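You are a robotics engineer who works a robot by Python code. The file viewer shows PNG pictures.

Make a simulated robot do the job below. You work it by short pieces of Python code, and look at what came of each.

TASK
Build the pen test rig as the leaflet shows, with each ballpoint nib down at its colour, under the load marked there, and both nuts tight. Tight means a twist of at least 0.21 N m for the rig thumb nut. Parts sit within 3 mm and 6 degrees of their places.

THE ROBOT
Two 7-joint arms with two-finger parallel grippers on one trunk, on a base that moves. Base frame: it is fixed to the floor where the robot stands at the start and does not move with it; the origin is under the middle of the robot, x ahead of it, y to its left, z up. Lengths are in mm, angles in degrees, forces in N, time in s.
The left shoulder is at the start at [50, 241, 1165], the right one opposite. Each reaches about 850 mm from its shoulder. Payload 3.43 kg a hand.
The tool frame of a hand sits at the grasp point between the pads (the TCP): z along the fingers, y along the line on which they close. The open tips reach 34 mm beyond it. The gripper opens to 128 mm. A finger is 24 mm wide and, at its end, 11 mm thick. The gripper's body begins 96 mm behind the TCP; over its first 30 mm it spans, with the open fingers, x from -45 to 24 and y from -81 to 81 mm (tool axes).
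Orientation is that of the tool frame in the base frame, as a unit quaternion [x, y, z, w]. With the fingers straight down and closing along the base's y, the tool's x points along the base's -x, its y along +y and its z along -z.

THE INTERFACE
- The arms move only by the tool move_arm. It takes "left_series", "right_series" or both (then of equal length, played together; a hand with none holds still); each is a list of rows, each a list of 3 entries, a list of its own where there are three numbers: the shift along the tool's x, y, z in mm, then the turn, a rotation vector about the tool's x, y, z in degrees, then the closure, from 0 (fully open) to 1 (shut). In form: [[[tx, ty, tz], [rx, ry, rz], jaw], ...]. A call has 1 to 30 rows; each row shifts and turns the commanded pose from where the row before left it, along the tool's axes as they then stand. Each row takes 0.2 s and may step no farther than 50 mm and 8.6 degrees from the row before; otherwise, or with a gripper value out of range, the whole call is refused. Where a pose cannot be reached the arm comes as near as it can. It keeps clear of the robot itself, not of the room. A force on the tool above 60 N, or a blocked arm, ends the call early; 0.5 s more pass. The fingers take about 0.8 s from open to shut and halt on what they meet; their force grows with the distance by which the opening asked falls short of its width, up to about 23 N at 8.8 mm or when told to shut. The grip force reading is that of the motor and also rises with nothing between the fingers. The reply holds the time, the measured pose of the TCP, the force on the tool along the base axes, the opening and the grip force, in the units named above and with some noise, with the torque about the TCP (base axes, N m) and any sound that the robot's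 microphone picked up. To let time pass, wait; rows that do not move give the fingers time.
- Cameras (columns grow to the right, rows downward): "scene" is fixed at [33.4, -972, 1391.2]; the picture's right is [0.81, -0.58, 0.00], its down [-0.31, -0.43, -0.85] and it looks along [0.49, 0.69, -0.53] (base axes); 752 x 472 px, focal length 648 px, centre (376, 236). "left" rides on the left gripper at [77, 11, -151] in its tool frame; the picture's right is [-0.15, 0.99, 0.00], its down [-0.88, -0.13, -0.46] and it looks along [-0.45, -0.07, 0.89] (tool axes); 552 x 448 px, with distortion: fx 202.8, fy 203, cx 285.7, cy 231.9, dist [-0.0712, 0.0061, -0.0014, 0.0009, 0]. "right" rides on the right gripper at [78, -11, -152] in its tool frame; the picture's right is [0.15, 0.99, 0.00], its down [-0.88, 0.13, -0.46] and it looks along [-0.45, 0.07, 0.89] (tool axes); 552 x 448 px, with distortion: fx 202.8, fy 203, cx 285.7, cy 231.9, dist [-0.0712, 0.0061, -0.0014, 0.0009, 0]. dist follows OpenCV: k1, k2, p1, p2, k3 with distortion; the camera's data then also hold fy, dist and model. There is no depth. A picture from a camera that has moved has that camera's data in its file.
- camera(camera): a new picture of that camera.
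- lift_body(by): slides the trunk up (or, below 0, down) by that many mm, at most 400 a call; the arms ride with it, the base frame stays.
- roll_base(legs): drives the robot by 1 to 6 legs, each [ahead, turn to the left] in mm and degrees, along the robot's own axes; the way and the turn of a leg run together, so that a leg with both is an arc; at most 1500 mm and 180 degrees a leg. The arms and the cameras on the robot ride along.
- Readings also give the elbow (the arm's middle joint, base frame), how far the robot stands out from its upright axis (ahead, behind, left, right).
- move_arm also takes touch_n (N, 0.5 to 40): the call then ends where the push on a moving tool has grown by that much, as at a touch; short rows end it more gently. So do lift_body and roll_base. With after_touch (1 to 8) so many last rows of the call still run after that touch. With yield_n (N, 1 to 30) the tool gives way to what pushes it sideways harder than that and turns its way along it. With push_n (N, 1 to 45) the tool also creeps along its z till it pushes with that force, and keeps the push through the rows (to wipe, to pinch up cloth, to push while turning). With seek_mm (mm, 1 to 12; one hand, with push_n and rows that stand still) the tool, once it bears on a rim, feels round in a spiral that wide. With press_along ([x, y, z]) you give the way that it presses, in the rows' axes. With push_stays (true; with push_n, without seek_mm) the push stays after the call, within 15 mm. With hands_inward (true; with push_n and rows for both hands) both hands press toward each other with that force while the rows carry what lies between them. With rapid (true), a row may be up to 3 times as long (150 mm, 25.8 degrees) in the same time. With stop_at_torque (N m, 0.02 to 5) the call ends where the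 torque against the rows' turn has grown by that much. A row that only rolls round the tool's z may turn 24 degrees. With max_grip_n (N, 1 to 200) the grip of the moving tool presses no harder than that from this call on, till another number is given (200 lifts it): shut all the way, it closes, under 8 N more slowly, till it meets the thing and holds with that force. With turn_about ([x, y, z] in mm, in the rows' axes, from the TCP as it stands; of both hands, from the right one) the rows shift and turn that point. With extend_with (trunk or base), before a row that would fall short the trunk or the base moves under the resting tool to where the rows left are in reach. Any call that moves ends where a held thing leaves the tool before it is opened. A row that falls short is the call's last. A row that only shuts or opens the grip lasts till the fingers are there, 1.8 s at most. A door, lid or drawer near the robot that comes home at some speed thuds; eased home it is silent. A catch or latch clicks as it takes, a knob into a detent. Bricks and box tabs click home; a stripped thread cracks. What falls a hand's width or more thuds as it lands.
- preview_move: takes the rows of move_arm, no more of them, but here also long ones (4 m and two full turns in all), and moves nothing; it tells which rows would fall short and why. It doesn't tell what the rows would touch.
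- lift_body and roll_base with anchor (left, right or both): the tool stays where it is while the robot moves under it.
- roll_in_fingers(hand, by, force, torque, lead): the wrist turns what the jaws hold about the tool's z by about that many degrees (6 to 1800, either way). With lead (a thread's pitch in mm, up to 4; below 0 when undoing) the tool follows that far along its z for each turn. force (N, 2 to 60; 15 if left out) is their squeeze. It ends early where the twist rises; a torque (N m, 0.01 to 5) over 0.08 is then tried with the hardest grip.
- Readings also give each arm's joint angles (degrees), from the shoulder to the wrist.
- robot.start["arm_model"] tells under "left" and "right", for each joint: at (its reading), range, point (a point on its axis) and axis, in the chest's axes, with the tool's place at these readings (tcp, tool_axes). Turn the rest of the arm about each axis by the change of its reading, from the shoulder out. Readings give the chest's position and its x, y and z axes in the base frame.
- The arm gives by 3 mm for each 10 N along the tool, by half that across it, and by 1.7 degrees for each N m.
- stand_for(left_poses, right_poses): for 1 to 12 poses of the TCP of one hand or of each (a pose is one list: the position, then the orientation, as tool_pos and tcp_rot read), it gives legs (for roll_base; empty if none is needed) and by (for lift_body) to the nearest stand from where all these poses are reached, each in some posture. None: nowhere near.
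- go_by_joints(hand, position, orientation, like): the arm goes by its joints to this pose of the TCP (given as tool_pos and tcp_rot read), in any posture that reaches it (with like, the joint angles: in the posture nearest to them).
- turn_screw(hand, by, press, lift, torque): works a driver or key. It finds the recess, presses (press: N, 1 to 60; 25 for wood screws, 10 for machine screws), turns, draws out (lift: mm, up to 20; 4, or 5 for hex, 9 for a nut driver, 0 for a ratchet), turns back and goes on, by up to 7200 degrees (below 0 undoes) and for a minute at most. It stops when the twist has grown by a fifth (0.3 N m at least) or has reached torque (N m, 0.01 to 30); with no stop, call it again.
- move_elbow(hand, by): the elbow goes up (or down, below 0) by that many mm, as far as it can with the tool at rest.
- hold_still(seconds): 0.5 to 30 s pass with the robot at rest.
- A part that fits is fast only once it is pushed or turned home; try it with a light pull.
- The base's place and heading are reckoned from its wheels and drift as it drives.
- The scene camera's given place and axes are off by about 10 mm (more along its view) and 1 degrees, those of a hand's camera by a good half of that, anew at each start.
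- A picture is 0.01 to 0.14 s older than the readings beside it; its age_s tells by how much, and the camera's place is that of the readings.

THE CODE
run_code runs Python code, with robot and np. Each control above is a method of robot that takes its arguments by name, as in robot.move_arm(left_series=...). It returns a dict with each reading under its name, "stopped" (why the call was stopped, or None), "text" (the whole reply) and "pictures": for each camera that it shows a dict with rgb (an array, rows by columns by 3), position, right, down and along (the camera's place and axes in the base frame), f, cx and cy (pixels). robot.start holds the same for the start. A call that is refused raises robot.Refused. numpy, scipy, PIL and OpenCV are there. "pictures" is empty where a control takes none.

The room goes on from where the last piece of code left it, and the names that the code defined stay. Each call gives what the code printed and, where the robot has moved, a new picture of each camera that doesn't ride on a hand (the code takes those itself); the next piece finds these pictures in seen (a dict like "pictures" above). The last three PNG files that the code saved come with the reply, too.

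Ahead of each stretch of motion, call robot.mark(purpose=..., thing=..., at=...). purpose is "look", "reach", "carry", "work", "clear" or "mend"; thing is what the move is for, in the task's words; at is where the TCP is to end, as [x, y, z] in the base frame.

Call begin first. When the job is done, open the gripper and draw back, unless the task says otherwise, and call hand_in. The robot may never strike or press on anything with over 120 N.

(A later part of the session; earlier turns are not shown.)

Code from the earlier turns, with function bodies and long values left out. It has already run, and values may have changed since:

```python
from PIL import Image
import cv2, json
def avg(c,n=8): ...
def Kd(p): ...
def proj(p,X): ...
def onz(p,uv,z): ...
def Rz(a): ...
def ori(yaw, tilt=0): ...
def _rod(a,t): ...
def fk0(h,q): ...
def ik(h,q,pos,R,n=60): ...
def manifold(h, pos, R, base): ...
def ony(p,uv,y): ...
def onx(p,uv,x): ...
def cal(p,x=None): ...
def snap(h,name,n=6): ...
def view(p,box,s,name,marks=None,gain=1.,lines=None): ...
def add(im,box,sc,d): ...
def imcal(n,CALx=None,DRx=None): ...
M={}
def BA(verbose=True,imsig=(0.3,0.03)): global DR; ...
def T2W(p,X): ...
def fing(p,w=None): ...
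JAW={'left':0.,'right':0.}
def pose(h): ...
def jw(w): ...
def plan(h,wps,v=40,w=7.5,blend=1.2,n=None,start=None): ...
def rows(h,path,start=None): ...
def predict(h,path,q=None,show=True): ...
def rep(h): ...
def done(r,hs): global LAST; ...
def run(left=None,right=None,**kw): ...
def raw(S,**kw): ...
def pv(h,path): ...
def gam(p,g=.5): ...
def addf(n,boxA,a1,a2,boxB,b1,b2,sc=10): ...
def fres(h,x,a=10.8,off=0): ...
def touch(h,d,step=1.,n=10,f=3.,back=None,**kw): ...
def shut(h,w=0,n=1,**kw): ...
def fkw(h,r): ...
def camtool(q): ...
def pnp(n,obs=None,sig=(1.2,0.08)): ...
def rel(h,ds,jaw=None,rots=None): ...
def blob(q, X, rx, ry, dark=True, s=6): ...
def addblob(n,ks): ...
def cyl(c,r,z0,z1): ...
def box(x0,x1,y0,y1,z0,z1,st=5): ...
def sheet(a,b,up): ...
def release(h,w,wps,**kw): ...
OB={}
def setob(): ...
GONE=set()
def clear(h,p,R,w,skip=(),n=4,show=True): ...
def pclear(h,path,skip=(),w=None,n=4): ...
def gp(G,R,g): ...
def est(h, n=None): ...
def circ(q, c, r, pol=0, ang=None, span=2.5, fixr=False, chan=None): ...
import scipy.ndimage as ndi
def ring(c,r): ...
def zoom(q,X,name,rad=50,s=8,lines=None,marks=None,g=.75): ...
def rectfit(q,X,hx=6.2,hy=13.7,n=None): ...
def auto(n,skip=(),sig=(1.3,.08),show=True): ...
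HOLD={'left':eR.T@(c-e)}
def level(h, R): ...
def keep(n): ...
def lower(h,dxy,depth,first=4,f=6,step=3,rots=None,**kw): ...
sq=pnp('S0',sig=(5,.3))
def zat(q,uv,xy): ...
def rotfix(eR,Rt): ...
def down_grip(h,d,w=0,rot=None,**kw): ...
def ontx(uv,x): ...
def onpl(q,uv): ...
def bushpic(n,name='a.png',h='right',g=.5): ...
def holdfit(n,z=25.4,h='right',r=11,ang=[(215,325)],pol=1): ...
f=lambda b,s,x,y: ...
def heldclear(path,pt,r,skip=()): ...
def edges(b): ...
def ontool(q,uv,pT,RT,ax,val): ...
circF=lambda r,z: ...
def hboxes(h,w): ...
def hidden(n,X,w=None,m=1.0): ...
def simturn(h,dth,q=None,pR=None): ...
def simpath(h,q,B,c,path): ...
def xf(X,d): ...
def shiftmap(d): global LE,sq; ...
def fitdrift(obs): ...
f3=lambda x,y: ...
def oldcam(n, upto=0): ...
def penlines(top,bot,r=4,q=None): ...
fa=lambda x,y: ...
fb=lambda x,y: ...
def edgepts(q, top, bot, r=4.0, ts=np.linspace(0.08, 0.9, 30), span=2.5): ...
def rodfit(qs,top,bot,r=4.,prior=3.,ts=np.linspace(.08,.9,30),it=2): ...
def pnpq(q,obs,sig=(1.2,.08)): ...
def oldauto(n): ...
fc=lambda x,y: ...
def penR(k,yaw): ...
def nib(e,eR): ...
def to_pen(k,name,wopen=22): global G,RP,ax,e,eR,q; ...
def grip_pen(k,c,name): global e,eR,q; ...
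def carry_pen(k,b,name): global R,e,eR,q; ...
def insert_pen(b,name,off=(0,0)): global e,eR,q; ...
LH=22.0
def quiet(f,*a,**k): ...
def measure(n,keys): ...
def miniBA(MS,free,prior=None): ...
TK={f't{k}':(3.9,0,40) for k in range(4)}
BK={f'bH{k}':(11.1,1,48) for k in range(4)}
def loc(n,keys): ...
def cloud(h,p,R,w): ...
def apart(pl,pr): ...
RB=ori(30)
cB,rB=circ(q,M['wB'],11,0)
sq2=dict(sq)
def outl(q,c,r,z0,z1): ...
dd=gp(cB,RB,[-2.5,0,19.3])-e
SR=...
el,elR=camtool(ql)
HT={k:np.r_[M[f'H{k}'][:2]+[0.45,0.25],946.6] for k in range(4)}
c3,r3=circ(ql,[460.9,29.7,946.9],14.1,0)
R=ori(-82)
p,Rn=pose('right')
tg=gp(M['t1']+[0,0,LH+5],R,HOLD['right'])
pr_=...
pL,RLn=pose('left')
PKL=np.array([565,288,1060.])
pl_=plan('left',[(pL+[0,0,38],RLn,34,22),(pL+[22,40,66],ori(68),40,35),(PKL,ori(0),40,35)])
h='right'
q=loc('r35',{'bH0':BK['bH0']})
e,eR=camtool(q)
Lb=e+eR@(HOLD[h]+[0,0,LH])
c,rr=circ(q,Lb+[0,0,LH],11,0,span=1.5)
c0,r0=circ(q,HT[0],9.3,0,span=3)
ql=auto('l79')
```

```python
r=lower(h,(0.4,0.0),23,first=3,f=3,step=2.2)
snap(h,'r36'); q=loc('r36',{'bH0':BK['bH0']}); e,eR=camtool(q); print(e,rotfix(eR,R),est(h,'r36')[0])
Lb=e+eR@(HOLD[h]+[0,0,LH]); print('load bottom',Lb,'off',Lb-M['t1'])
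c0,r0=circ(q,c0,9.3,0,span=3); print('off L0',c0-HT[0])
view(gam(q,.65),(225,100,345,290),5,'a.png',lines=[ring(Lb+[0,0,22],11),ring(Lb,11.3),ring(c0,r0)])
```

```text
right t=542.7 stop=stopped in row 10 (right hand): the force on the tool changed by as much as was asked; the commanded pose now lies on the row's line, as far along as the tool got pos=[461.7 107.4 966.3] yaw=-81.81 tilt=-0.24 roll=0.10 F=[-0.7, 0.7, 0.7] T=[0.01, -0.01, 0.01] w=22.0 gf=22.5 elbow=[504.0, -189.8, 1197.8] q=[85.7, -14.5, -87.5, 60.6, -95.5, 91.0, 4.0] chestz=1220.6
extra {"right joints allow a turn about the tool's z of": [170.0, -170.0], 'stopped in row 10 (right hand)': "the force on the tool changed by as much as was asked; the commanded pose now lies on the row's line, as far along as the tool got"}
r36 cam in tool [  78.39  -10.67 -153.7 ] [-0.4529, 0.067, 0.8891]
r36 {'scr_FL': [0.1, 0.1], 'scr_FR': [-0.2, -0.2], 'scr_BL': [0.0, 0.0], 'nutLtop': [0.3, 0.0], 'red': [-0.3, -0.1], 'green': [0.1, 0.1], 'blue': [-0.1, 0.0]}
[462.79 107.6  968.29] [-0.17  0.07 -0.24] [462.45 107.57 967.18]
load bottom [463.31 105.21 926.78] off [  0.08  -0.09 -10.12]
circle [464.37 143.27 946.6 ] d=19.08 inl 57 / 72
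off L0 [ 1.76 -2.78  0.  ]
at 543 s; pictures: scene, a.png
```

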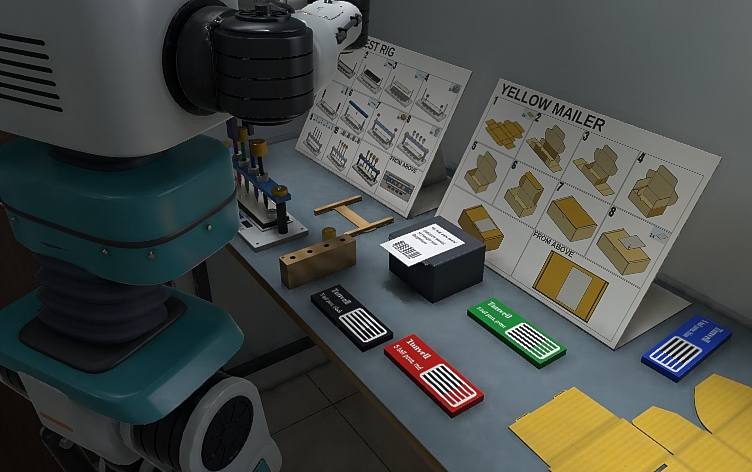

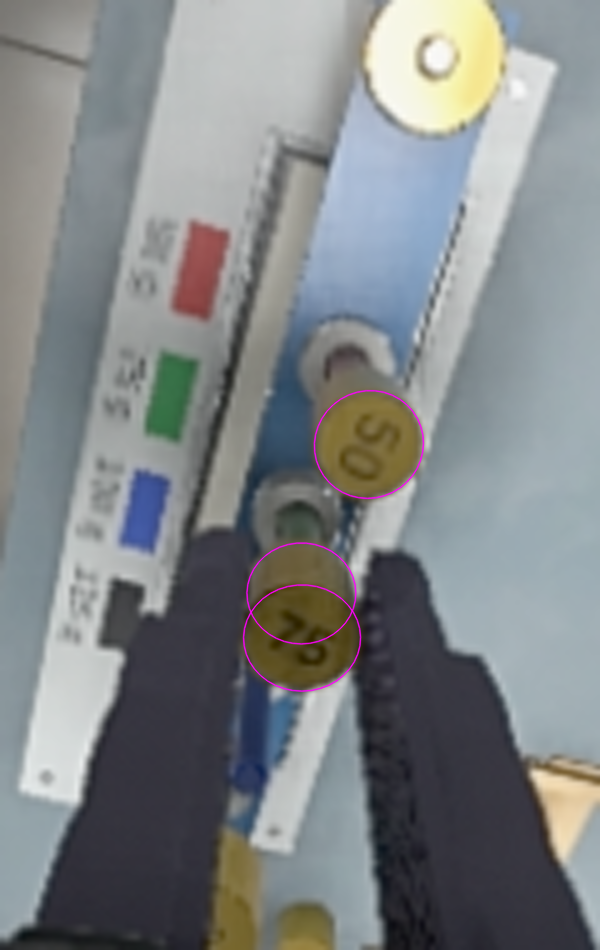

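```python
OB['L1']=cyl(M['t1'],11.4,924,947.5)
for yaw in range(-90,11,15):
    R_=ori(yaw); G_=gp(M['wC'],R_,[0,0,19.3]); print(yaw,clear('right',G_,R_,38,skip=('wC','table'),n=3,show=False))
print(OB['rack'].min(0),OB['rack'].max(0))
for uv in [(503,572),(603,775),(712,535),(795,748)]: print(onz(ql,(20+uv[0]/5-.4,80+uv[1]/5-.4),790).round(0))
```

```text
-90 [('rack', (0.0, 'tip1')), ('L3', (25.4, 'cam')), ('base', (30.2, 'tip-1'))]
-75 [('rack', (0.0, 'tip1')), ('L3', (24.3, 'cam')), ('p3', (35.5, 'cam'))]
-60 [('rack', (0.0, 'tip1')), ('L3', (26.0, 'cam')), ('holder', (32.0, 'fing-1'))]
-45 [('rack', (0.0, 'tip1')), ('holder', (26.5, 'fing-1')), ('base', (31.6, 'tip1'))]
-30 [('rack', (2.2, 'tip1')), ('holder', (23.4, 'fing-1')), ('base', (25.8, 'tip1'))]
-15 [('rack', (8.4, 'tip1')), ('base', (18.4, 'tip1')), ('holder', (22.8, 'fing-1'))]
0 [('base', (13.8, 'tip1')), ('rack', (15.7, 'tip1')), ('holder', (24.7, 'fing-1'))]
[ 552.7 -101.1  780. ] [661.81  11.01 790.  ]
[ 554. -103.  790.]
[ 661. -102.  790.]
[554.   6. 790.]
[660.   5. 790.]
at 543 s; pictures: none, as the robot has not moved
```

```python
RC=ori(-10); GC=gp(M['wC'],RC,[0,0,19.3]); p,Rn=pose(h)
wr=[(p+[0,0,38],Rn,36,22),(p+[22,-50,46],ori(-68),38,42),(GC+[-2,16,130],ori(-20),38,42),(GC+[0,0,75],RC,38,35),(GC+[0,0,34],RC,38,20)]
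JAW_=JAW[h]; JAW[h]=jw(36); pa=plan(h,wr); JAW[h]=JAW_; pclear(h,pa,skip=('p1',))
robot.mark(purpose='reach',thing='100 g load',at=GC.tolist())
release(h,36,wr)
snap(h,'r37'); q=auto('r37',skip=('wC',)); e,eR=camtool(q); print(e,rotfix(eR,RC),est(h,'r37')[0])
cC,rC=circ(q,M['wC'],12.6,0)
zoom(q,cC,'a.png',rad=45,s=9,g=.7,lines=[ring(cC,rC)])
snap('left','l80'); ql=auto('l80')
RAD={0:9.3,1:11.0,2:12.6,3:14.1}; OFF={}
for k,g_ in ((0,(2,-2.5)),(1,(0,0)),(3,(-2.2,3.9))):
    c_,_=circ(ql,HT[k]+[g_[0],g_[1],0],RAD[k],0,span=3); OFF[k]=c_-HT[k]
print(OFF)
view(gam(ql,.65),(60,80,240,200),6,'b.png',lines=[ring(HT[k]+OFF[k],RAD[k]) for k in OFF]+penlines(M['t2'],M['bH2'],q=ql))
view(gam(q,.7),(0,0,552,448),2,'c.png')
```

```text
path clear [('L1', (5.6, 'tip1', 0)), ('L3', (14.1, 'tip-1', 5)), ('L0', (18.1, 'tip1', 0)), ('wC', (20.3, 'tip-1', 14))]
right elbow end [ 590. -389. 1143.] ymax -191.0 zmin 1143.0 q end [  75.   26.  -96.  103. -106.   81.  -64.] margin [ 81.   9.  51.  38.  58.  20. 108.]
right t=546.8 stop=None pos=[ 523.9 -101.9  854.4] yaw=-10.10 tilt=0.14 roll=-0.33 F=[-0.1, 1.1, 1.1] T=[-0.01, 0.02, 0.03] w=37.9 gf=0.1 elbow=[587.6, -386.6, 1142.8] q=[75.1, 25.9, -96.3, 103.1, -106.2, 81.3, -63.4] chestz=1220.7
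extra {"right joints allow a turn about the tool's z of": [250.0, -110.0]}
r37 cam in tool [  78.22  -10.63 -154.24] [-0.4513, 0.0676, 0.8899]
r37 corr [-0.59  0.08 -1.08] {'hs1': [0.0, -0.2], 'red': [0.1, -0.1], 'green': [-0.2, 0.1], 'blue': [-0.1, 0.2], 'black': [0.2, 0.1]}
[ 523.12 -101.53  855.54] [0.4  0.07 0.1 ] [ 524.35 -101.66  855.44]
circle [ 524.77 -100.24  802.13] d=25.21 inl 47 / 72
box (np.int64(242), np.int64(168), np.int64(332), np.int64(258)) scale 9
l80 cam in tool [  77.45   12.11 -150.76] [-0.4504, -0.0676, 0.8902]
l80 corr [ 0.32 -0.22 -0.2 ] {'scr_FR': [0.0, -0.1], 'red': [0.1, -0.0], 'green': [-0.1, 0.1], 'blue': [-0.1, 0.1], 'black': [0.1, -0.1]}
circle [464.11 143.79 946.6 ] d=18.57 inl 37 / 72
circle [462.95 104.03 946.6 ] d=24.31 inl 35 / 72
circle [460.45  29.37 946.6 ] d=28.68 inl 37 / 72
{0: array([ 1.49, -2.26,  0.  ]), 1: array([ 0.18, -2.03,  0.  ]), 3: array([-2.64,  3.31,  0.  ])}
at 547 s; pictures: scene, a.png, b.png, c.png
```

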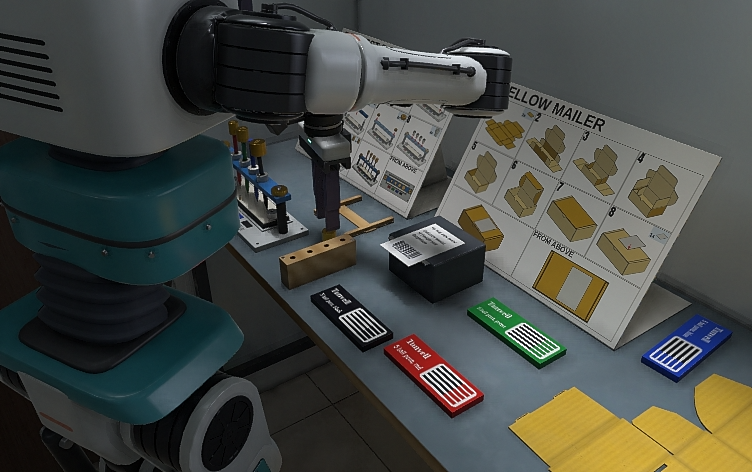

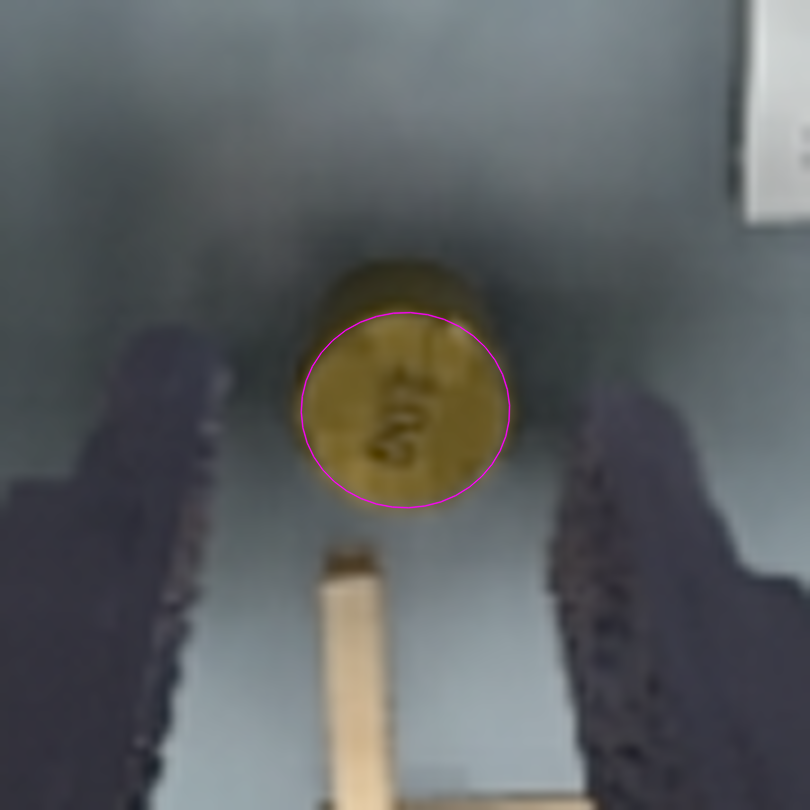

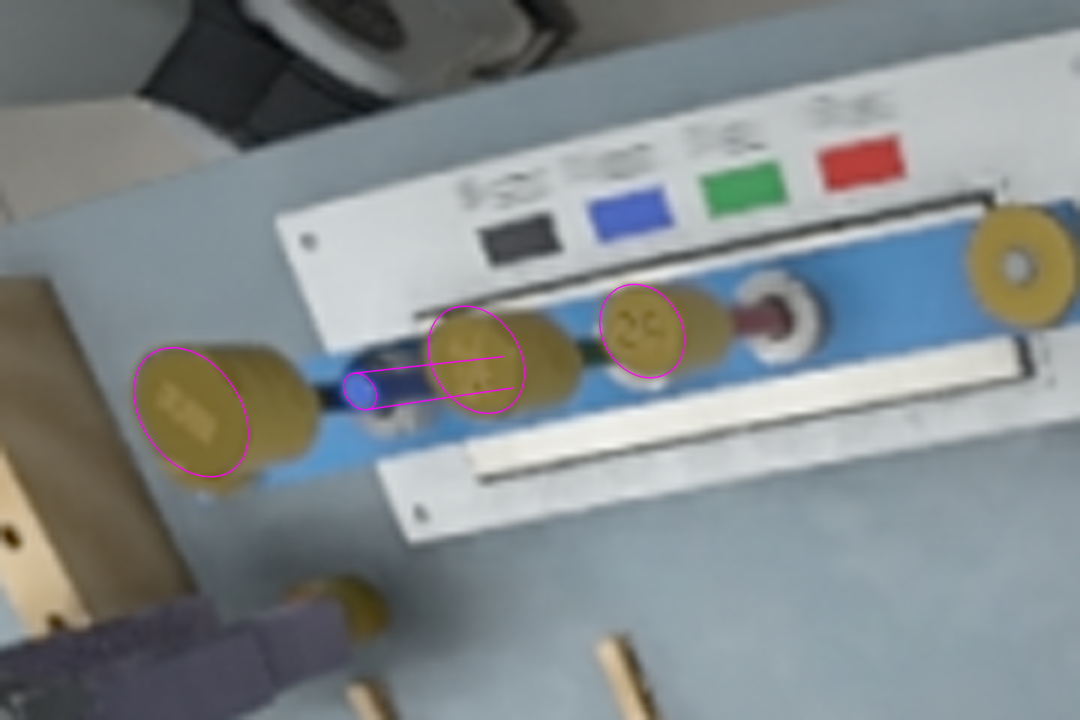

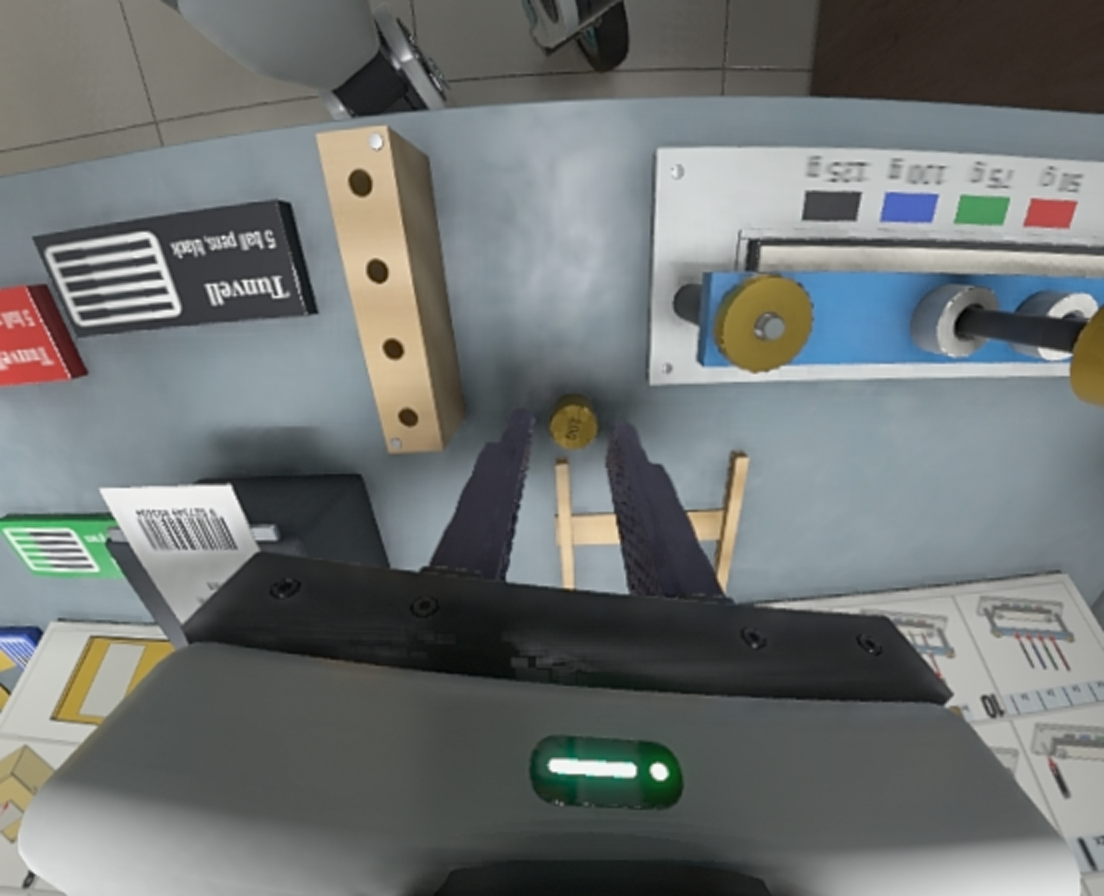

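```python
dd=gp(cC,RC,[0,0,19.3])-e; print(dd)
down_grip(h,dd,rot=rotfix(eR,RC))
snap(h,'r38'); q=auto('r38',skip=('wC',)); e,eR=camtool(q); print(e,rotfix(eR,RC),est(h,'r38')[0])
c,rr=circ(q,cC,12.6,0); HOLD[h]=eR.T@(c-e); print(HOLD[h])
zoom(q,cC,'a.png',rad=35,s=12,g=.7,lines=[ring(c,rr),ring(c-[0,0,22],rr)])
GONE.add('wC'); setob(); R=ori(-85); p,Rn=pose(h)
tg=gp(M['t2']+[0,0,LH+5],R,HOLD[h])
pr_=plan(h,[(p+[0,0,30],Rn,None,20),(p+[-6,25,130],ori(-28),None,40),(tg+[26,-34,26],ori(-68),None,42),(tg+[0,0,20],R,None,28),(tg,R,None,9)])
predict(h,pr_); pclear(h,pr_,w=25); heldclear(pr_,[HOLD[h]+[0,0,z] for z in (6,11,16)],13,skip=('table','p2')); print(len(pr_)); pv(h,pr_)
```

```text
[  1.64   1.28 -34.12]
right t=548.6 stop=None pos=[ 525.2 -100.3  822.1] yaw=-9.98 tilt=-0.02 roll=0.23 F=[-0.3, 0.1, 0.5] T=[0.01, 0.01, -0.01] w=25.2 gf=22.8 elbow=[584.8, -391.4, 1129.9] q=[71.9, 25.4, -98.0, 100.1, -109.3, 77.6, -64.7] chestz=1220.7
extra {"right joints allow a turn about the tool's z of": [270.0, -110.0]}
r38 cam in tool [  77.68  -10.62 -153.42] [-0.45, 0.0667, 0.8904]
r38 corr [-0.22  0.24  0.02] {'scr_BR': [0.3, 0.1], 'hs1': [-0.0, -0.2], 'green': [-0.1, -0.0], 'blue': [-0.3, 0.2], 'black': [0.1, 0.0]}
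[ 525.15 -100.23  823.44] [-0.1  -0.06  0.1 ] [ 525.93 -100.25  822.73]
circle [ 525.21 -100.59  802.13] d=25.35 inl 40 / 72
[-0.14 -0.38 21.31]
box (np.int64(250), np.int64(189), np.int64(320), np.int64(259)) scale 12
right elbow end [ 538. -225. 1201.] ymax -224.0 zmin 1131.0 q end [ 86.  -6. -85.  75. -95.  94.  13.] margin [ 82.  17.  49.  40.  55.  19. 108.]
path clear [('L3', (11.6, 'tip-1', 15)), ('rack', (13.1, 'tip1', 0)), ('p2', (15.7, 'tip-1', 15)), ('table', (15.9, 'tip-1', 0))]
held clear [('L3', (8.9, 15)), ('rack', (14.6, 0)), ('L1', (15.0, 15)), ('p1', (24.1, 15))]
16
preview every row is in reach
at 549 s; pictures: scene, a.png
```

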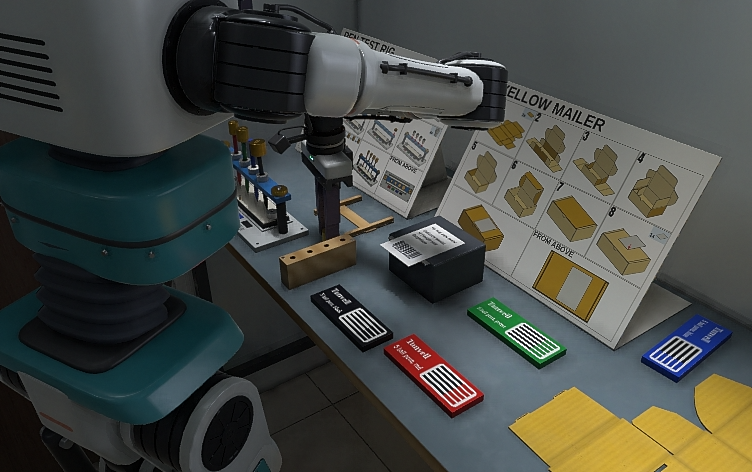

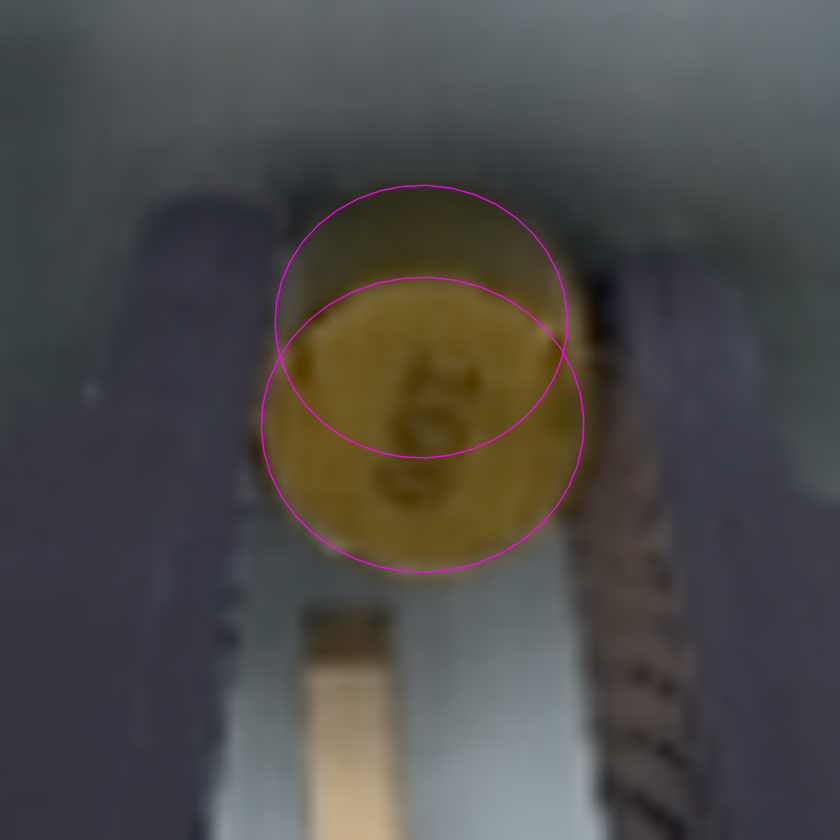

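```python
HOLD[h]=np.array([0.1,-0.1,20.8]); R=ori(-88)
tg=gp(M['t2']+[0,0,LH+5],R,HOLD[h])
pr_=plan(h,[(p+[0,0,30],Rn,None,20),(p+[-6,25,130],ori(-28),None,40),(tg+[26,-30,27],ori(-70),None,42),(tg+[0,0,20],R,None,28),(tg,R,None,9)])
robot.mark(purpose='carry',thing='100 g load',at=(tg-[0,0,17]).tolist())
run(right=pr_)
snap(h,'r39'); q=loc('r39',{}); e,eR=camtool(q); print(e,rotfix(eR,R),est(h,'r39')[0])
Lb=e+eR@(HOLD[h]+[0,0,LH]); print('load bottom',Lb,'off',Lb-M['t2']); c,rr=circ(q,Lb+[0,0,LH],12.6,0,span=1.5); print(eR.T@(c-e))
for k in (0,1):
    c_,_=circ(q,HT[k]+OFF[k],RAD[k],0,span=3); OFF[k]=c_-HT[k]
print(OFF)
view(gam(q,.65),(225,70,345,290),5,'a.png',lines=[ring(Lb+[0,0,22],12.6),ring(Lb,12.9)]+[ring(HT[k]+OFF[k],RAD[k]) for k in (0,1)]+penlines(M['t2'],M['bH2'],q=q))
```

```text
right t=552.2 stop=None pos=[465.9  66.3 984.8] yaw=-87.57 tilt=-0.24 roll=0.25 F=[0.6, -0.2, -0.6] T=[-0.03, 0.0, 0.03] w=25.2 gf=23.2 elbow=[536.1, -227.5, 1204.8] q=[86.3, -5.7, -85.3, 75.1, -95.1, 93.8, 15.6] chestz=1220.7
extra {"right joints allow a turn about the tool's z of": [160.0, -180.0]}
r39 cam in tool [  77.42  -11.49 -152.23] [-0.4514, 0.0658, 0.8899]
r39 {'scr_FL': [-0.0, 0.3], 'nutLtop': [0.3, -0.2], 'red': [-0.2, -0.1], 'green': [-0.1, 0.2], 'blue': [0.1, 0.1], 'black': [-0.0, -0.2]}
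[465.83  66.16 986.83] [-0.27  0.29 -0.32] [466.16  66.06 985.08]
load bottom [465.95  66.46 944.03] off [2.6  0.56 7.13]
circle [465.6   66.64 966.03] d=25.46 inl 48 / 72
[ 0.39 -0.32 20.8 ]
circle [464.22 143.37 946.6 ] d=18.23 inl 70 / 72
circle [464.23 102.2  946.6 ] d=22.88 inl 52 / 72
{0: array([ 1.61, -2.69,  0.  ]), 1: array([ 1.46, -3.86,  0.  ]), 3: array([-2.64,  3.31,  0.  ])}
at 552 s; pictures: scene, a.png
```

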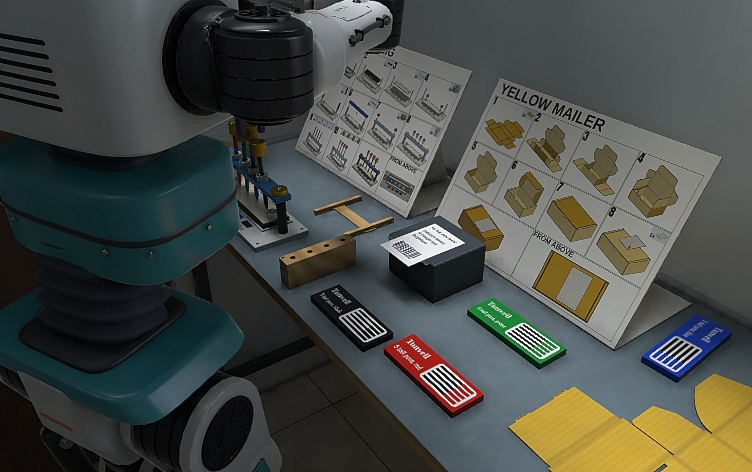

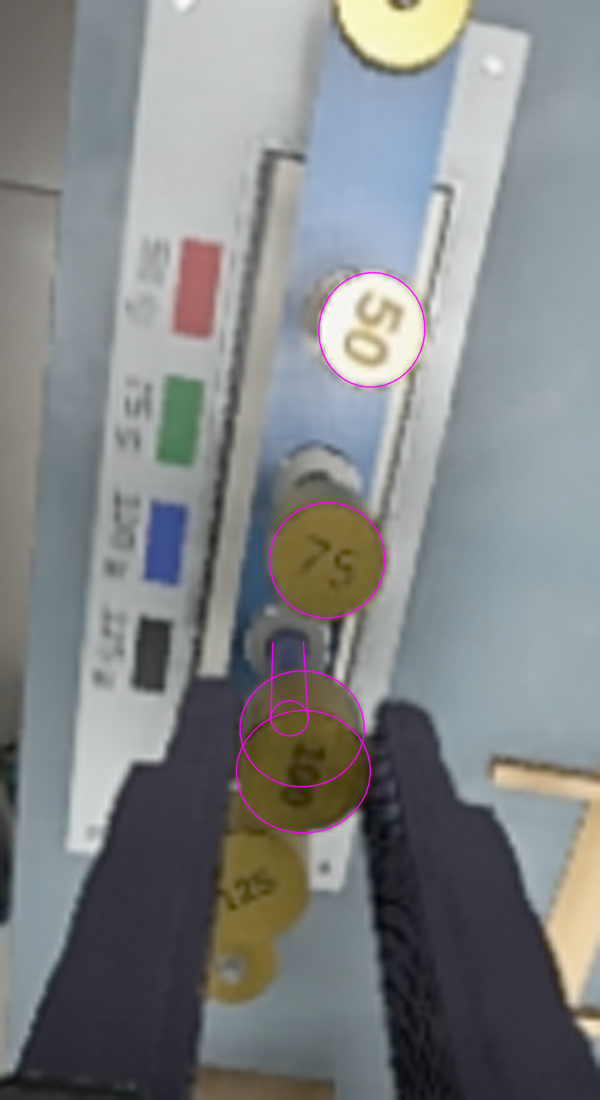

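```python
raw({h:rel(h,[[-1.9,-0.45,-2.0],[-0.5,-0.1,-1.3]],rots=[rotfix(eR,R)])})
snap(h,'r40'); q=loc('r40',{}); e,eR=camtool(q); print(e,rotfix(eR,R),est(h,'r40')[0])
Lb=e+eR@(HOLD[h]+[0.2,-0.1,LH]); off=Lb-M['t2']; print('load bottom',Lb,'off',off)
if np.linalg.norm(off[:2])<1.3:
    r=lower(h,-off[:2]*.8,20,first=1.0,f=3,step=2.2)
    snap(h,'r41'); q=loc('r41',{}); e,eR=camtool(q); print(e,rotfix(eR,R),est(h,'r41')[0])
    Lb=e+eR@(HOLD[h]+[0.2,-0.1,LH]); print('load bottom',Lb,'off',Lb-M['t2'])
for k in (0,1):
    c_,_=circ(q,HT[k]+OFF[k],RAD[k],0,span=2); OFF[k]=c_-HT[k]
print(OFF)
view(gam(q,.65),(225,70,345,290),5,'a.png',lines=[ring(Lb+[0,0,22],12.6),ring(Lb,12.9)]+[ring(HT[k]+OFF[k],RAD[k]) for k in (0,1)])
```

```text
right t=553.1 stop=None pos=[462.6  65.4 982.2] yaw=-88.38 tilt=0.08 roll=-0.08 F=[0.0, 0.5, -1.0] T=[0.02, 0.0, 0.02] w=25.2 gf=23.1 elbow=[535.7, -224.1, 1201.4] q=[86.0, -6.0, -85.6, 75.0, -95.0, 93.8, 16.3] chestz=1220.7
extra {"right joints allow a turn about the tool's z of": [160.0, -180.0]}
r40 cam in tool [  78.35  -11.9  -151.29] [-0.4524, 0.0673, 0.8892]
r40 {'nutLtop': [0.3, -0.0], 'red': [-0.2, -0.1], 'green': [-0.2, 0.1], 'blue': [0.1, 0.0]}
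[463.54  65.47 983.95] [ 0.15 -0.12  0.12] [462.9   65.51 981.91]
load bottom [463.25  65.65 941.15] off [-0.1  -0.25  4.25]
right t=555.3 stop=stopped in row 9 (right hand): the force on the tool changed by as much as was asked; the commanded pose now lies on the row's line, as far along as the tool got pos=[462.9  66.4 967.1] yaw=-88.30 tilt=0.08 roll=-0.08 F=[1.0, -0.1, 1.1] T=[-0.03, -0.01, 0.0] w=25.2 gf=23.5 elbow=[532.9, -226.1, 1192.9] q=[84.8, -6.1, -86.7, 74.7, -95.9, 92.5, 16.1] chestz=1220.7
extra {"right joints allow a turn about the tool's z of": [160.0, -180.0], 'stopped in row 9 (right hand)': "the force on the tool changed by as much as was asked; the commanded pose now lies on the row's line, as far along as the tool got"}
r41 cam in tool [  78.06  -11.8  -153.29] [-0.4534, 0.066, 0.8888]
r41 {'nutLtop': [0.1, -0.0], 'red': [-0.2, -0.1], 'green': [-0.1, 0.1], 'blue': [0.1, 0.0]}
[463.55  66.32 970.04] [ 0.2  -0.15  0.11] [462.97  66.27 967.98]
load bottom [463.23  66.46 927.24] off [-0.12  0.56 -9.66]
circle [464.58 143.63 946.6 ] d=18.17 inl 70 / 72
circle [464.72 102.14 946.6 ] d=23.04 inl 59 / 72
{0: array([ 1.96, -2.42,  0.  ]), 1: array([ 1.94, -3.92,  0.  ]), 3: array([-2.64,  3.31,  0.  ])}
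at 555 s; pictures: scene, a.png
```

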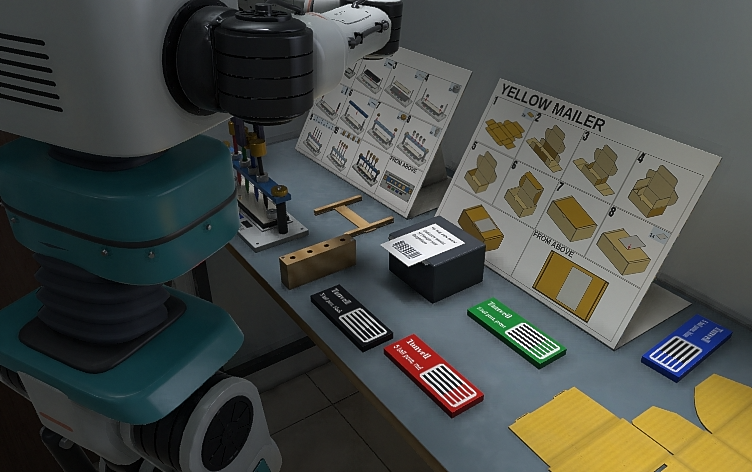

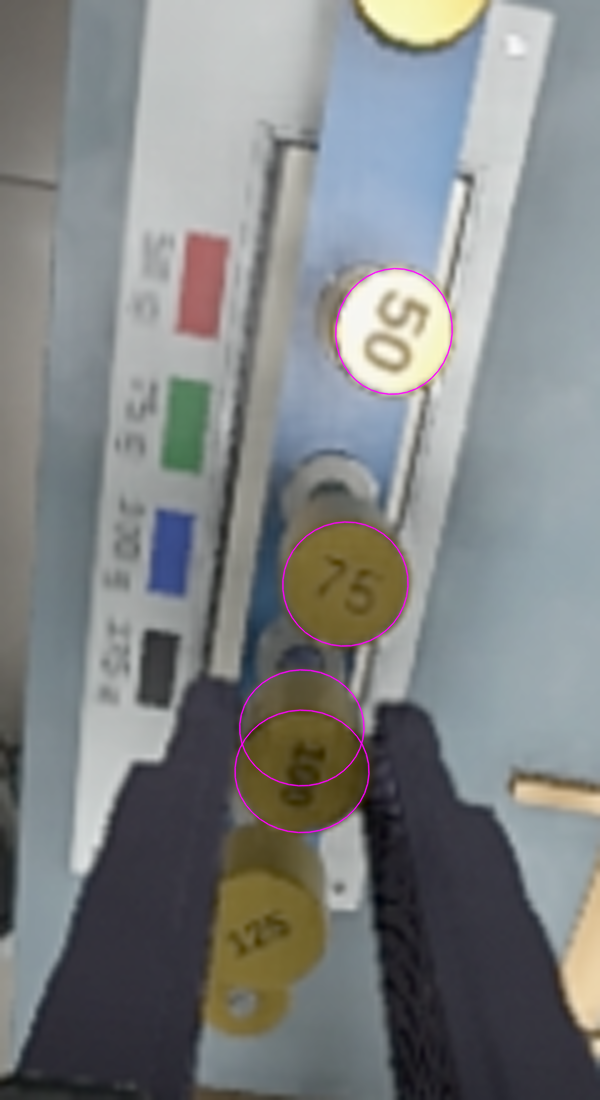

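```python
S531=dict(sq2); S555=dict(sq); S555['rgb']=avg('scene',16)['rgb']
b=(232,165,282,220)
A=view(gam(S531,.7),b,12,None); B_=view(gam(S555,.7),b,12,None)
Image.fromarray(np.hstack([A,B_])).save('a.png')
def centre(S_,k,z,chan):
    # offset of a pen's middle across the line of sight at height z
    X0=np.r_[HT[k][:2],z]; v=np.cross([0,0,1],X0-S_['position']); v=-v/np.linalg.norm(v); s=np.arange(-8,8.01,.1)
    uv=proj(S_,X0+s[:,None]*v); img=S_['rgb'].astype(np.float32); img=img/(img.sum(2,keepdims=True)+20)
    pr=ndi.map_coordinates(img@np.array(chan,np.float32),[uv[:,1],uv[:,0]],order=1); w=np.clip(pr-.5*(pr.max()+np.median(np.r_[pr[:10],pr[-10:]])),0,None)
    return round(float((w*s).sum()/w.sum()),2)
for k,ch in ((0,(1,-.5,-.5)),(1,(-.5,1,-.5)),(2,(-.5,-.5,1))):
    for nm,S_ in (('531',S531),('555',S555)): print(k,nm,[centre(S_,k,z,ch) for z in (814,818,822,826,830,834,838,890,895,900,905,910)])
```

```text
0 531 [0.72, 0.58, 0.49, 0.45, 0.64, 0.18, -0.63, 0.61, 0.27, 0.01, 0.01, 0.04]
0 555 [0.14, 0.3, 0.51, 0.36, 0.76, 0.34, -0.43, 1.55, 0.8, 0.68, 0.15, -0.04]
1 531 [-1.62, -1.22, -1.3, -1.09, -1.1, -1.09, -1.75, -0.08, -0.11, -0.12, -0.22, -0.31]
1 555 [-1.64, -1.33, -1.44, -1.16, -0.92, -0.51, -0.89, 0.83, 0.87, 0.8, 0.46, 5.91]
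2 531 [-0.51, -0.09, 0.02, -0.05, -0.14, 0.34, 1.88, -0.75, -0.45, -0.4, -1.8, -3.62]
2 555 [0.12, 0.11, 0.14, 0.3, 0.04, 0.23, 0.32, 0.04, -0.23, -0.91, -3.71, -5.53]
at 555 s; pictures: a.png
```

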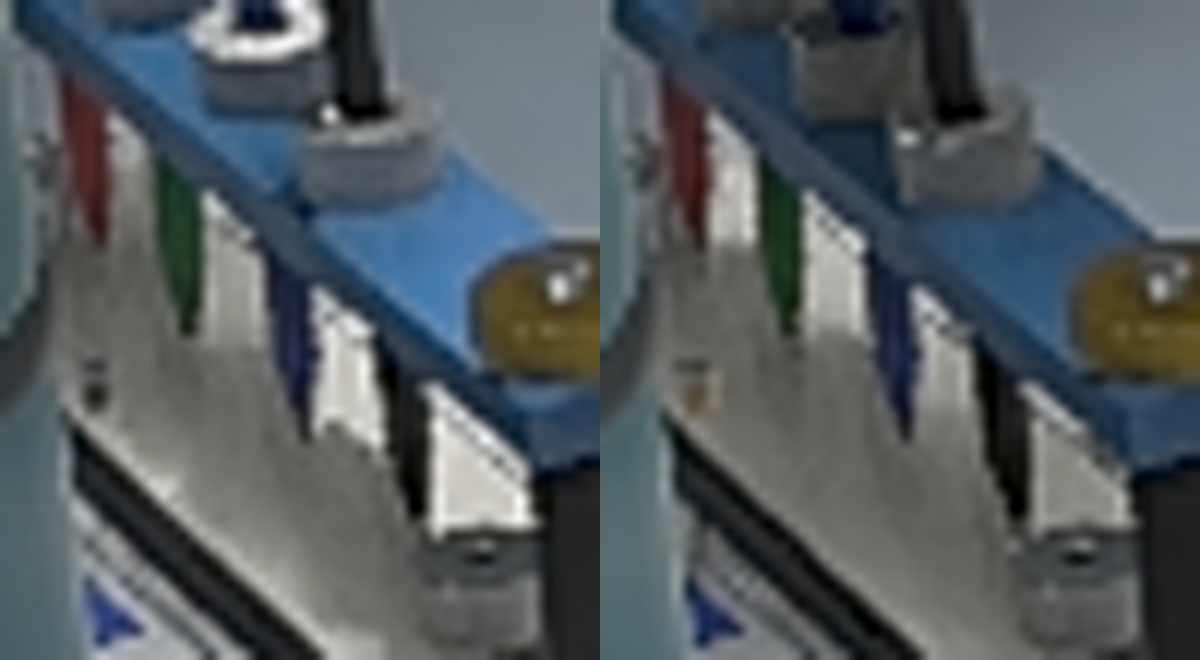

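```python
p,Rn=pose(h)
robot.mark(purpose='clear',thing='100 g load',at=(p+[0,0,42]).tolist())
release(h,44,[(p+[0,0,42],Rn,44,20)])
done(robot.hold_still(seconds=8),[])
snap(h,'r42'); q=loc('r42',{}); e,eR=camtool(q); print(e,est(h,'r42')[0])
OFF[2]=np.zeros(3)
for k in range(4):
    c_,_=circ(q,HT[k]+OFF[k],RAD[k],0,span=3 if k==2 else 2); OFF[k]=c_-HT[k]
print(OFF)
view(gam(q,.65),(225,70,345,290),5,'a.png',lines=[ring(HT[k]+OFF[k],RAD[k]) for k in range(4)],marks=HT)
snap('left','l81'); ql=auto('l81')
view(gam(ql,.65),(60,80,240,200),6,'b.png',lines=[ring(HT[k]+OFF[k],RAD[k]) for k in OFF])
S_=dict(sq); S_['rgb']=avg('scene',16)['rgb']; S565=S_
L=[]
for k in range(4): L+=outl(S_,HT[k],RAD[k]+.4,924.6,946.6)
Image.fromarray(np.hstack([view(gam(S_,.6),(222,110,282,200),10,None,lines=L),view(gam(S_,.6),(222,110,282,200),10,None)])).save('c.png')
```

```text
right elbow end [ 537. -223. 1215.] ymax -223.0 zmin 1196.0 q end [ 89.  -6. -84.  75. -93.  96.  16.] margin [ 81.  17.  61.  69.  68.  19. 156.]
right t=557.1 stop=None pos=[ 462.1   66.8 1009.9] yaw=-88.38 tilt=0.08 roll=-0.08 F=[0.2, -0.1, -0.6] T=[0.0, 0.01, 0.02] w=44.4 gf=0.1 elbow=[536.8, -224.0, 1215.7] q=[88.7, -6.3, -83.6, 74.6, -92.9, 96.1, 16.3] chestz=1220.7
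extra {"right joints allow a turn about the tool's z of": [150.0, -180.0]}
r42 cam in tool [  76.86  -11.74 -153.59] [-0.4525, 0.0691, 0.889]
r42 {'scr_FL': [0.1, 0.2], 'nutLtop': [0.3, -0.1], 'red': [-0.2, -0.1], 'green': [-0.3, -0.0], 'blue': [0.0, 0.0]}
[ 463.01   65.99 1011.59] [ 462.81   66.25 1010.27]
circle [464.22 143.39 946.6 ] d=18.38 inl 64 / 72
circle [464.34 102.3  946.6 ] d=23.10 inl 54 / 72
circle [460.54  66.95 946.6 ] d=26.67 inl 40 / 72
circle [460.4   28.26 946.6 ] d=28.74 inl 37 / 72
{0: array([ 1.61, -2.67,  0.  ]), 1: array([ 1.57, -3.75,  0.  ]), 3: array([-2.7,  2.2,  0. ]), 2: array([-2.39,  0.9 ,  0.  ])}
l81 cam in tool [  77.55   11.81 -150.68] [-0.4503, -0.0659, 0.8904]
l81 corr [ 0.34 -0.13 -0.05] {'scr_FR': [0.0, -0.1], 'scr_BR': [-0.0, 0.0], 'red': [0.1, -0.0], 'green': [-0.1, 0.1], 'blue': [-0.1, 0.1], 'black': [0.1, -0.1]}
at 565 s; pictures: scene, a.png, b.png, c.png
```

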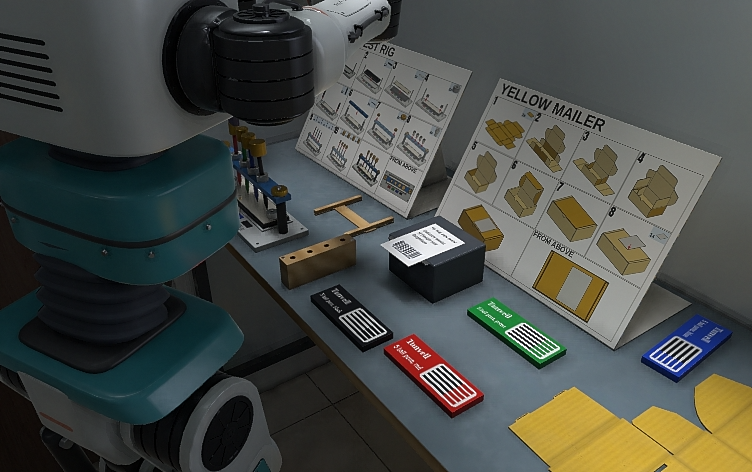

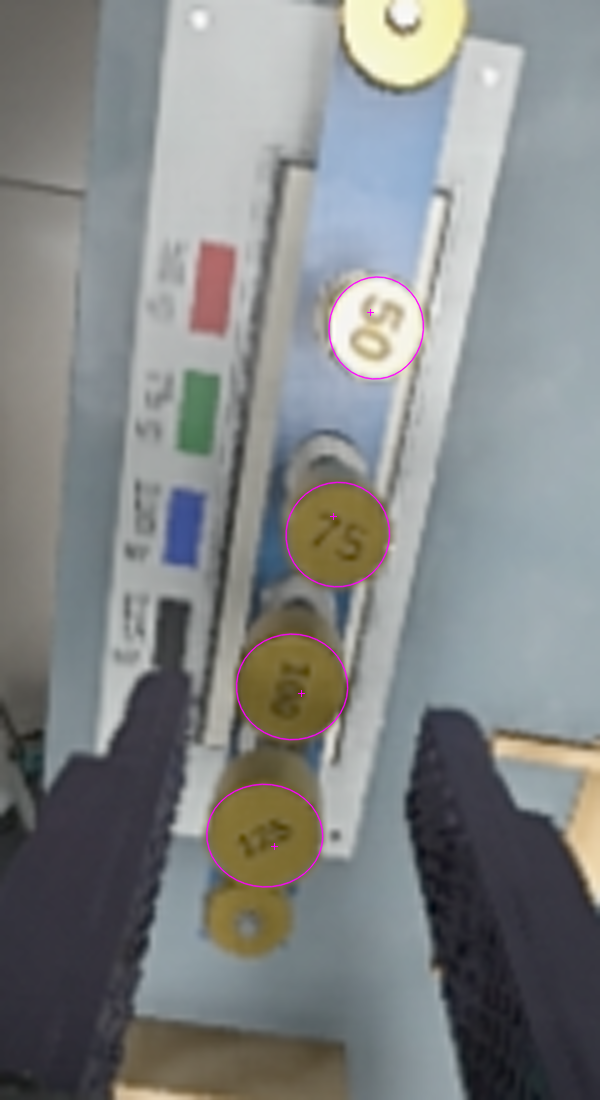

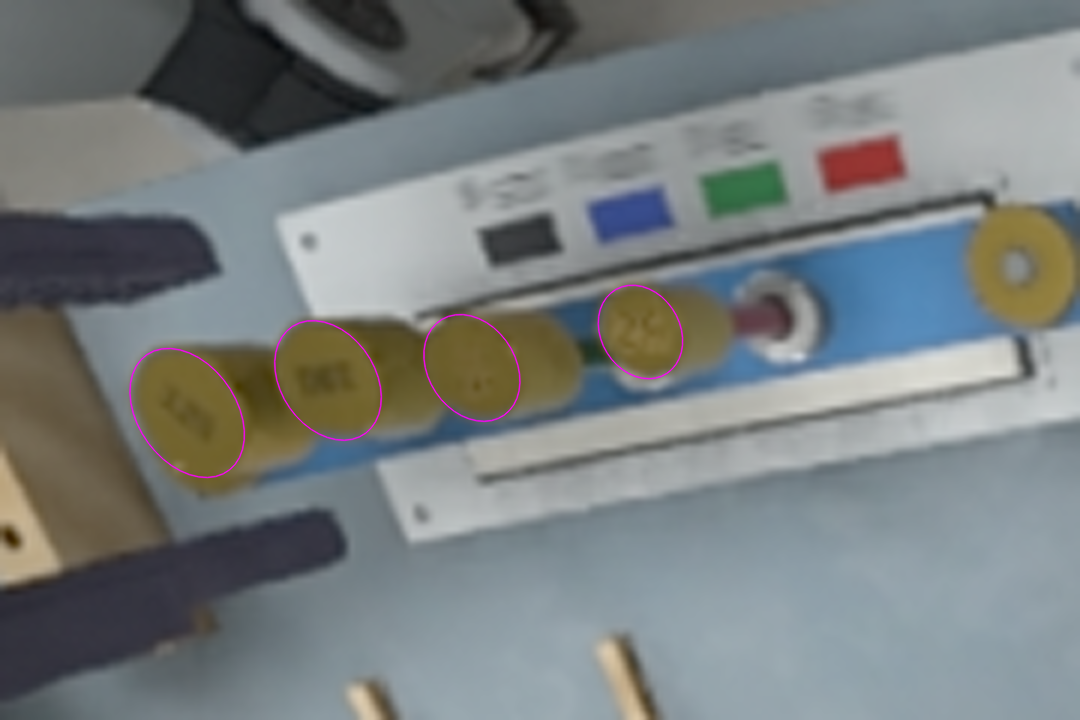

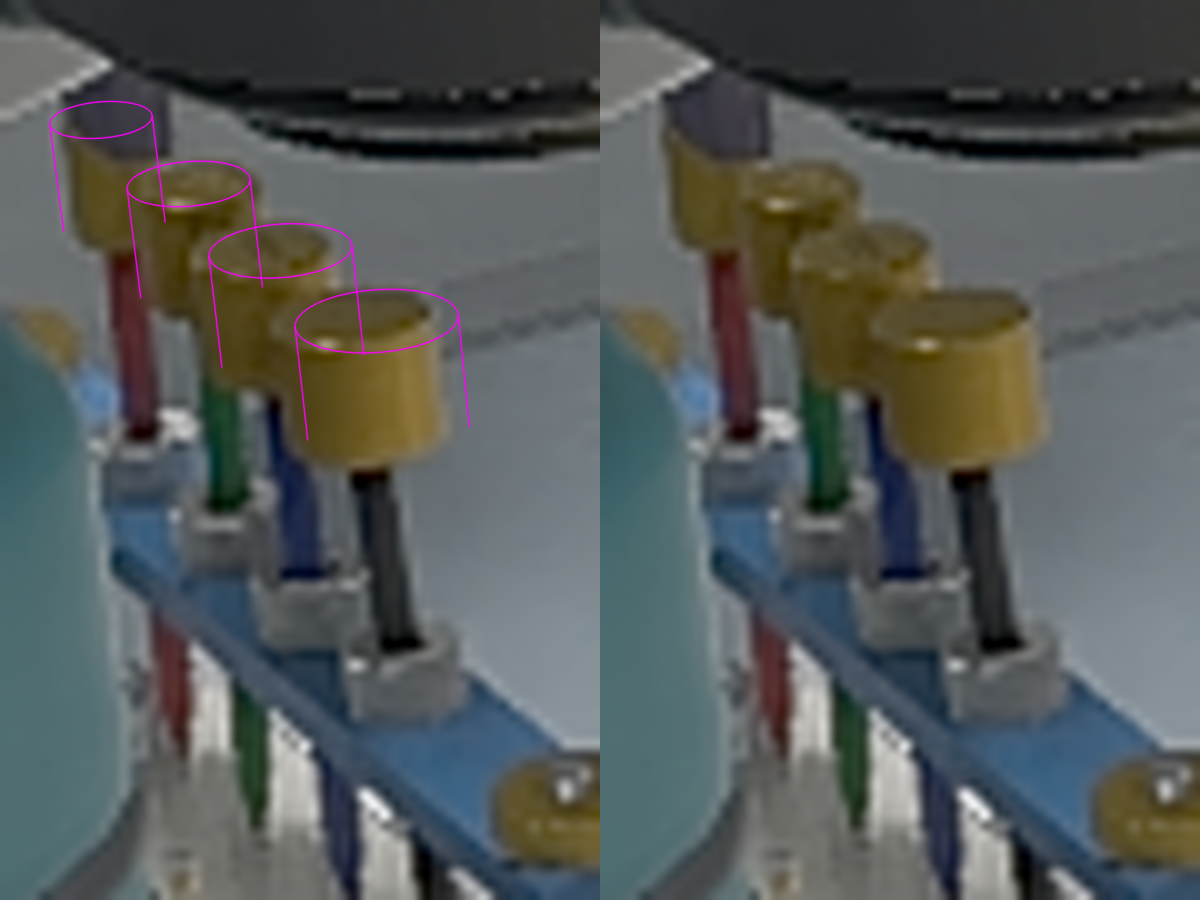

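```python
NOMXY={0:(462.5,146.25),1:(462.65,106.25),2:(462.8,66.25),3:(462.9,26.25)}
HT={k:np.r_[NOMXY[k],946.4] for k in range(4)}
RO={0:9.7,1:11.45,2:13.0,3:14.45}
def brass(q):
    a=q['rgb'].astype(np.float32); return ((a[...,0]+a[...,1])/2-a[...,2])/(a.sum(2)/3+25)
def render(q,P,box_,ss=3):
    # coverage of the four loads (x,y,ztop,tiltx,tilty), with slightly rounded edges left out
    im=np.zeros(((box_[3]-box_[1])*ss*4,(box_[2]-box_[0])*ss*4),np.uint8)
    for k,p_ in P.items():
        a=np.array([p_[3],p_[4],1.]); a/=np.linalg.norm(a); u=np.cross(a,[0,1,0]); u/=np.linalg.norm(u); v=np.cross(a,u); t=np.linspace(0,2*np.pi,60)[:,None]
        c_=np.array(p_[:3]); X=np.vstack([c_-a*d_+(RO[k]-dr)*(np.cos(t)*u+np.sin(t)*v) for d_,dr in ((0,.5),(.5,0),(21.7,0),(22.2,.5))])
        uv=(proj(q,X)-box_[:2]+.5)*ss*4-.5; cv2.fillConvexPoly(im,(cv2.convexHull(uv.astype(np.float32))*16).round().astype(np.int32),255,cv2.LINE_AA,4)
    return cv2.resize(im,(box_[2]-box_[0],box_[3]-box_[1]),interpolation=cv2.INTER_AREA)/255.
def cylout(q,p_,k):
    a=np.array([p_[3],p_[4],1.]); a/=np.linalg.norm(a); u=np.cross(a,[0,1,0]); u/=np.linalg.norm(u); v=np.cross(a,u); t=np.linspace(0,2*np.pi,60)[:,None]; c_=np.array(p_[:3])
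    w=np.cross(a,q['position']-c_); w/=np.linalg.norm(w)
    return [c_-a*d_+RO[k]*(np.cos(t)*u+np.sin(t)*v) for d_ in (0.3,22)]+[np.array([c_+s*RO[k]*w,c_-22*a+s*RO[k]*w]) for s in (-1,1)]
# scene camera: check on the bush flanges and the nut
cNR,_=circ(q,[462.9,-38.5,881],14.1,0,span=2); q77=loc('l77',{'t2':TK['t2'],'bH2':BK['bH2']}); cNR,_=circ(q77,[462.9,-38.5,881],14.1,0,span=2); pR_,_=circ(q77,[462.9,-38.5,884],3.6,1,span=1.5)
pL_,_=circ(q,[462.1,211.4,884],3.6,0,span=1.5)
P={0:[464.2,143.5,946.4,.02,-.03],1:[464.4,102.3,946.4,.02,-.04],2:[460.5,66.9,946.4,-.03,.01],3:[460.6,29.4,946.4,-.03,.04]}
L=[]
for k in P: L+=cylout(S_,P[k],k)
for k in range(4): L+=outl(S_,HT[k],11,870,880.7)
L+=outl(S_,cNR,14.3,870,881)+[ring(M['scr_FR'],2.5),ring(M['scr_BR'],2.5)]
view(gam(S_,.6),(222,112,296,204),13,'a.png',lines=L)
L=[]
for k in P: L+=cylout(ql,P[k],k)
view(gam(ql,.65),(70,115,200,175),9,'b.png',lines=L)
Image.fromarray(np.hstack([view(gam(s__,.6),(240,130,275,178),11,None) for s__ in (S531,S555,S565)])).save('c.png')
```

```text
circle [463.1  -37.32 881.  ] d=29.59 inl 41 / 72
l77 {'scr_FR': [0.1, -0.1], 'scr_BR': [0.0, -0.1], 'red': [0.0, 0.1], 'green': [-0.2, 0.0], 'blue': [-0.2, -0.1], 'black': [0.1, 0.1], 't2': [-0.0, -0.1], 'bH2': [0.1, 0.2]}
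circle [463.26 -37.85 881.  ] d=28.32 inl 51 / 72
circle [463.06 -38.55 884.  ] d=5.97 inl 72 / 72
circle [461.54 211.36 884.  ] d=6.00 inl 69 / 72
at 565 s; pictures: a.png, b.png, c.png
```

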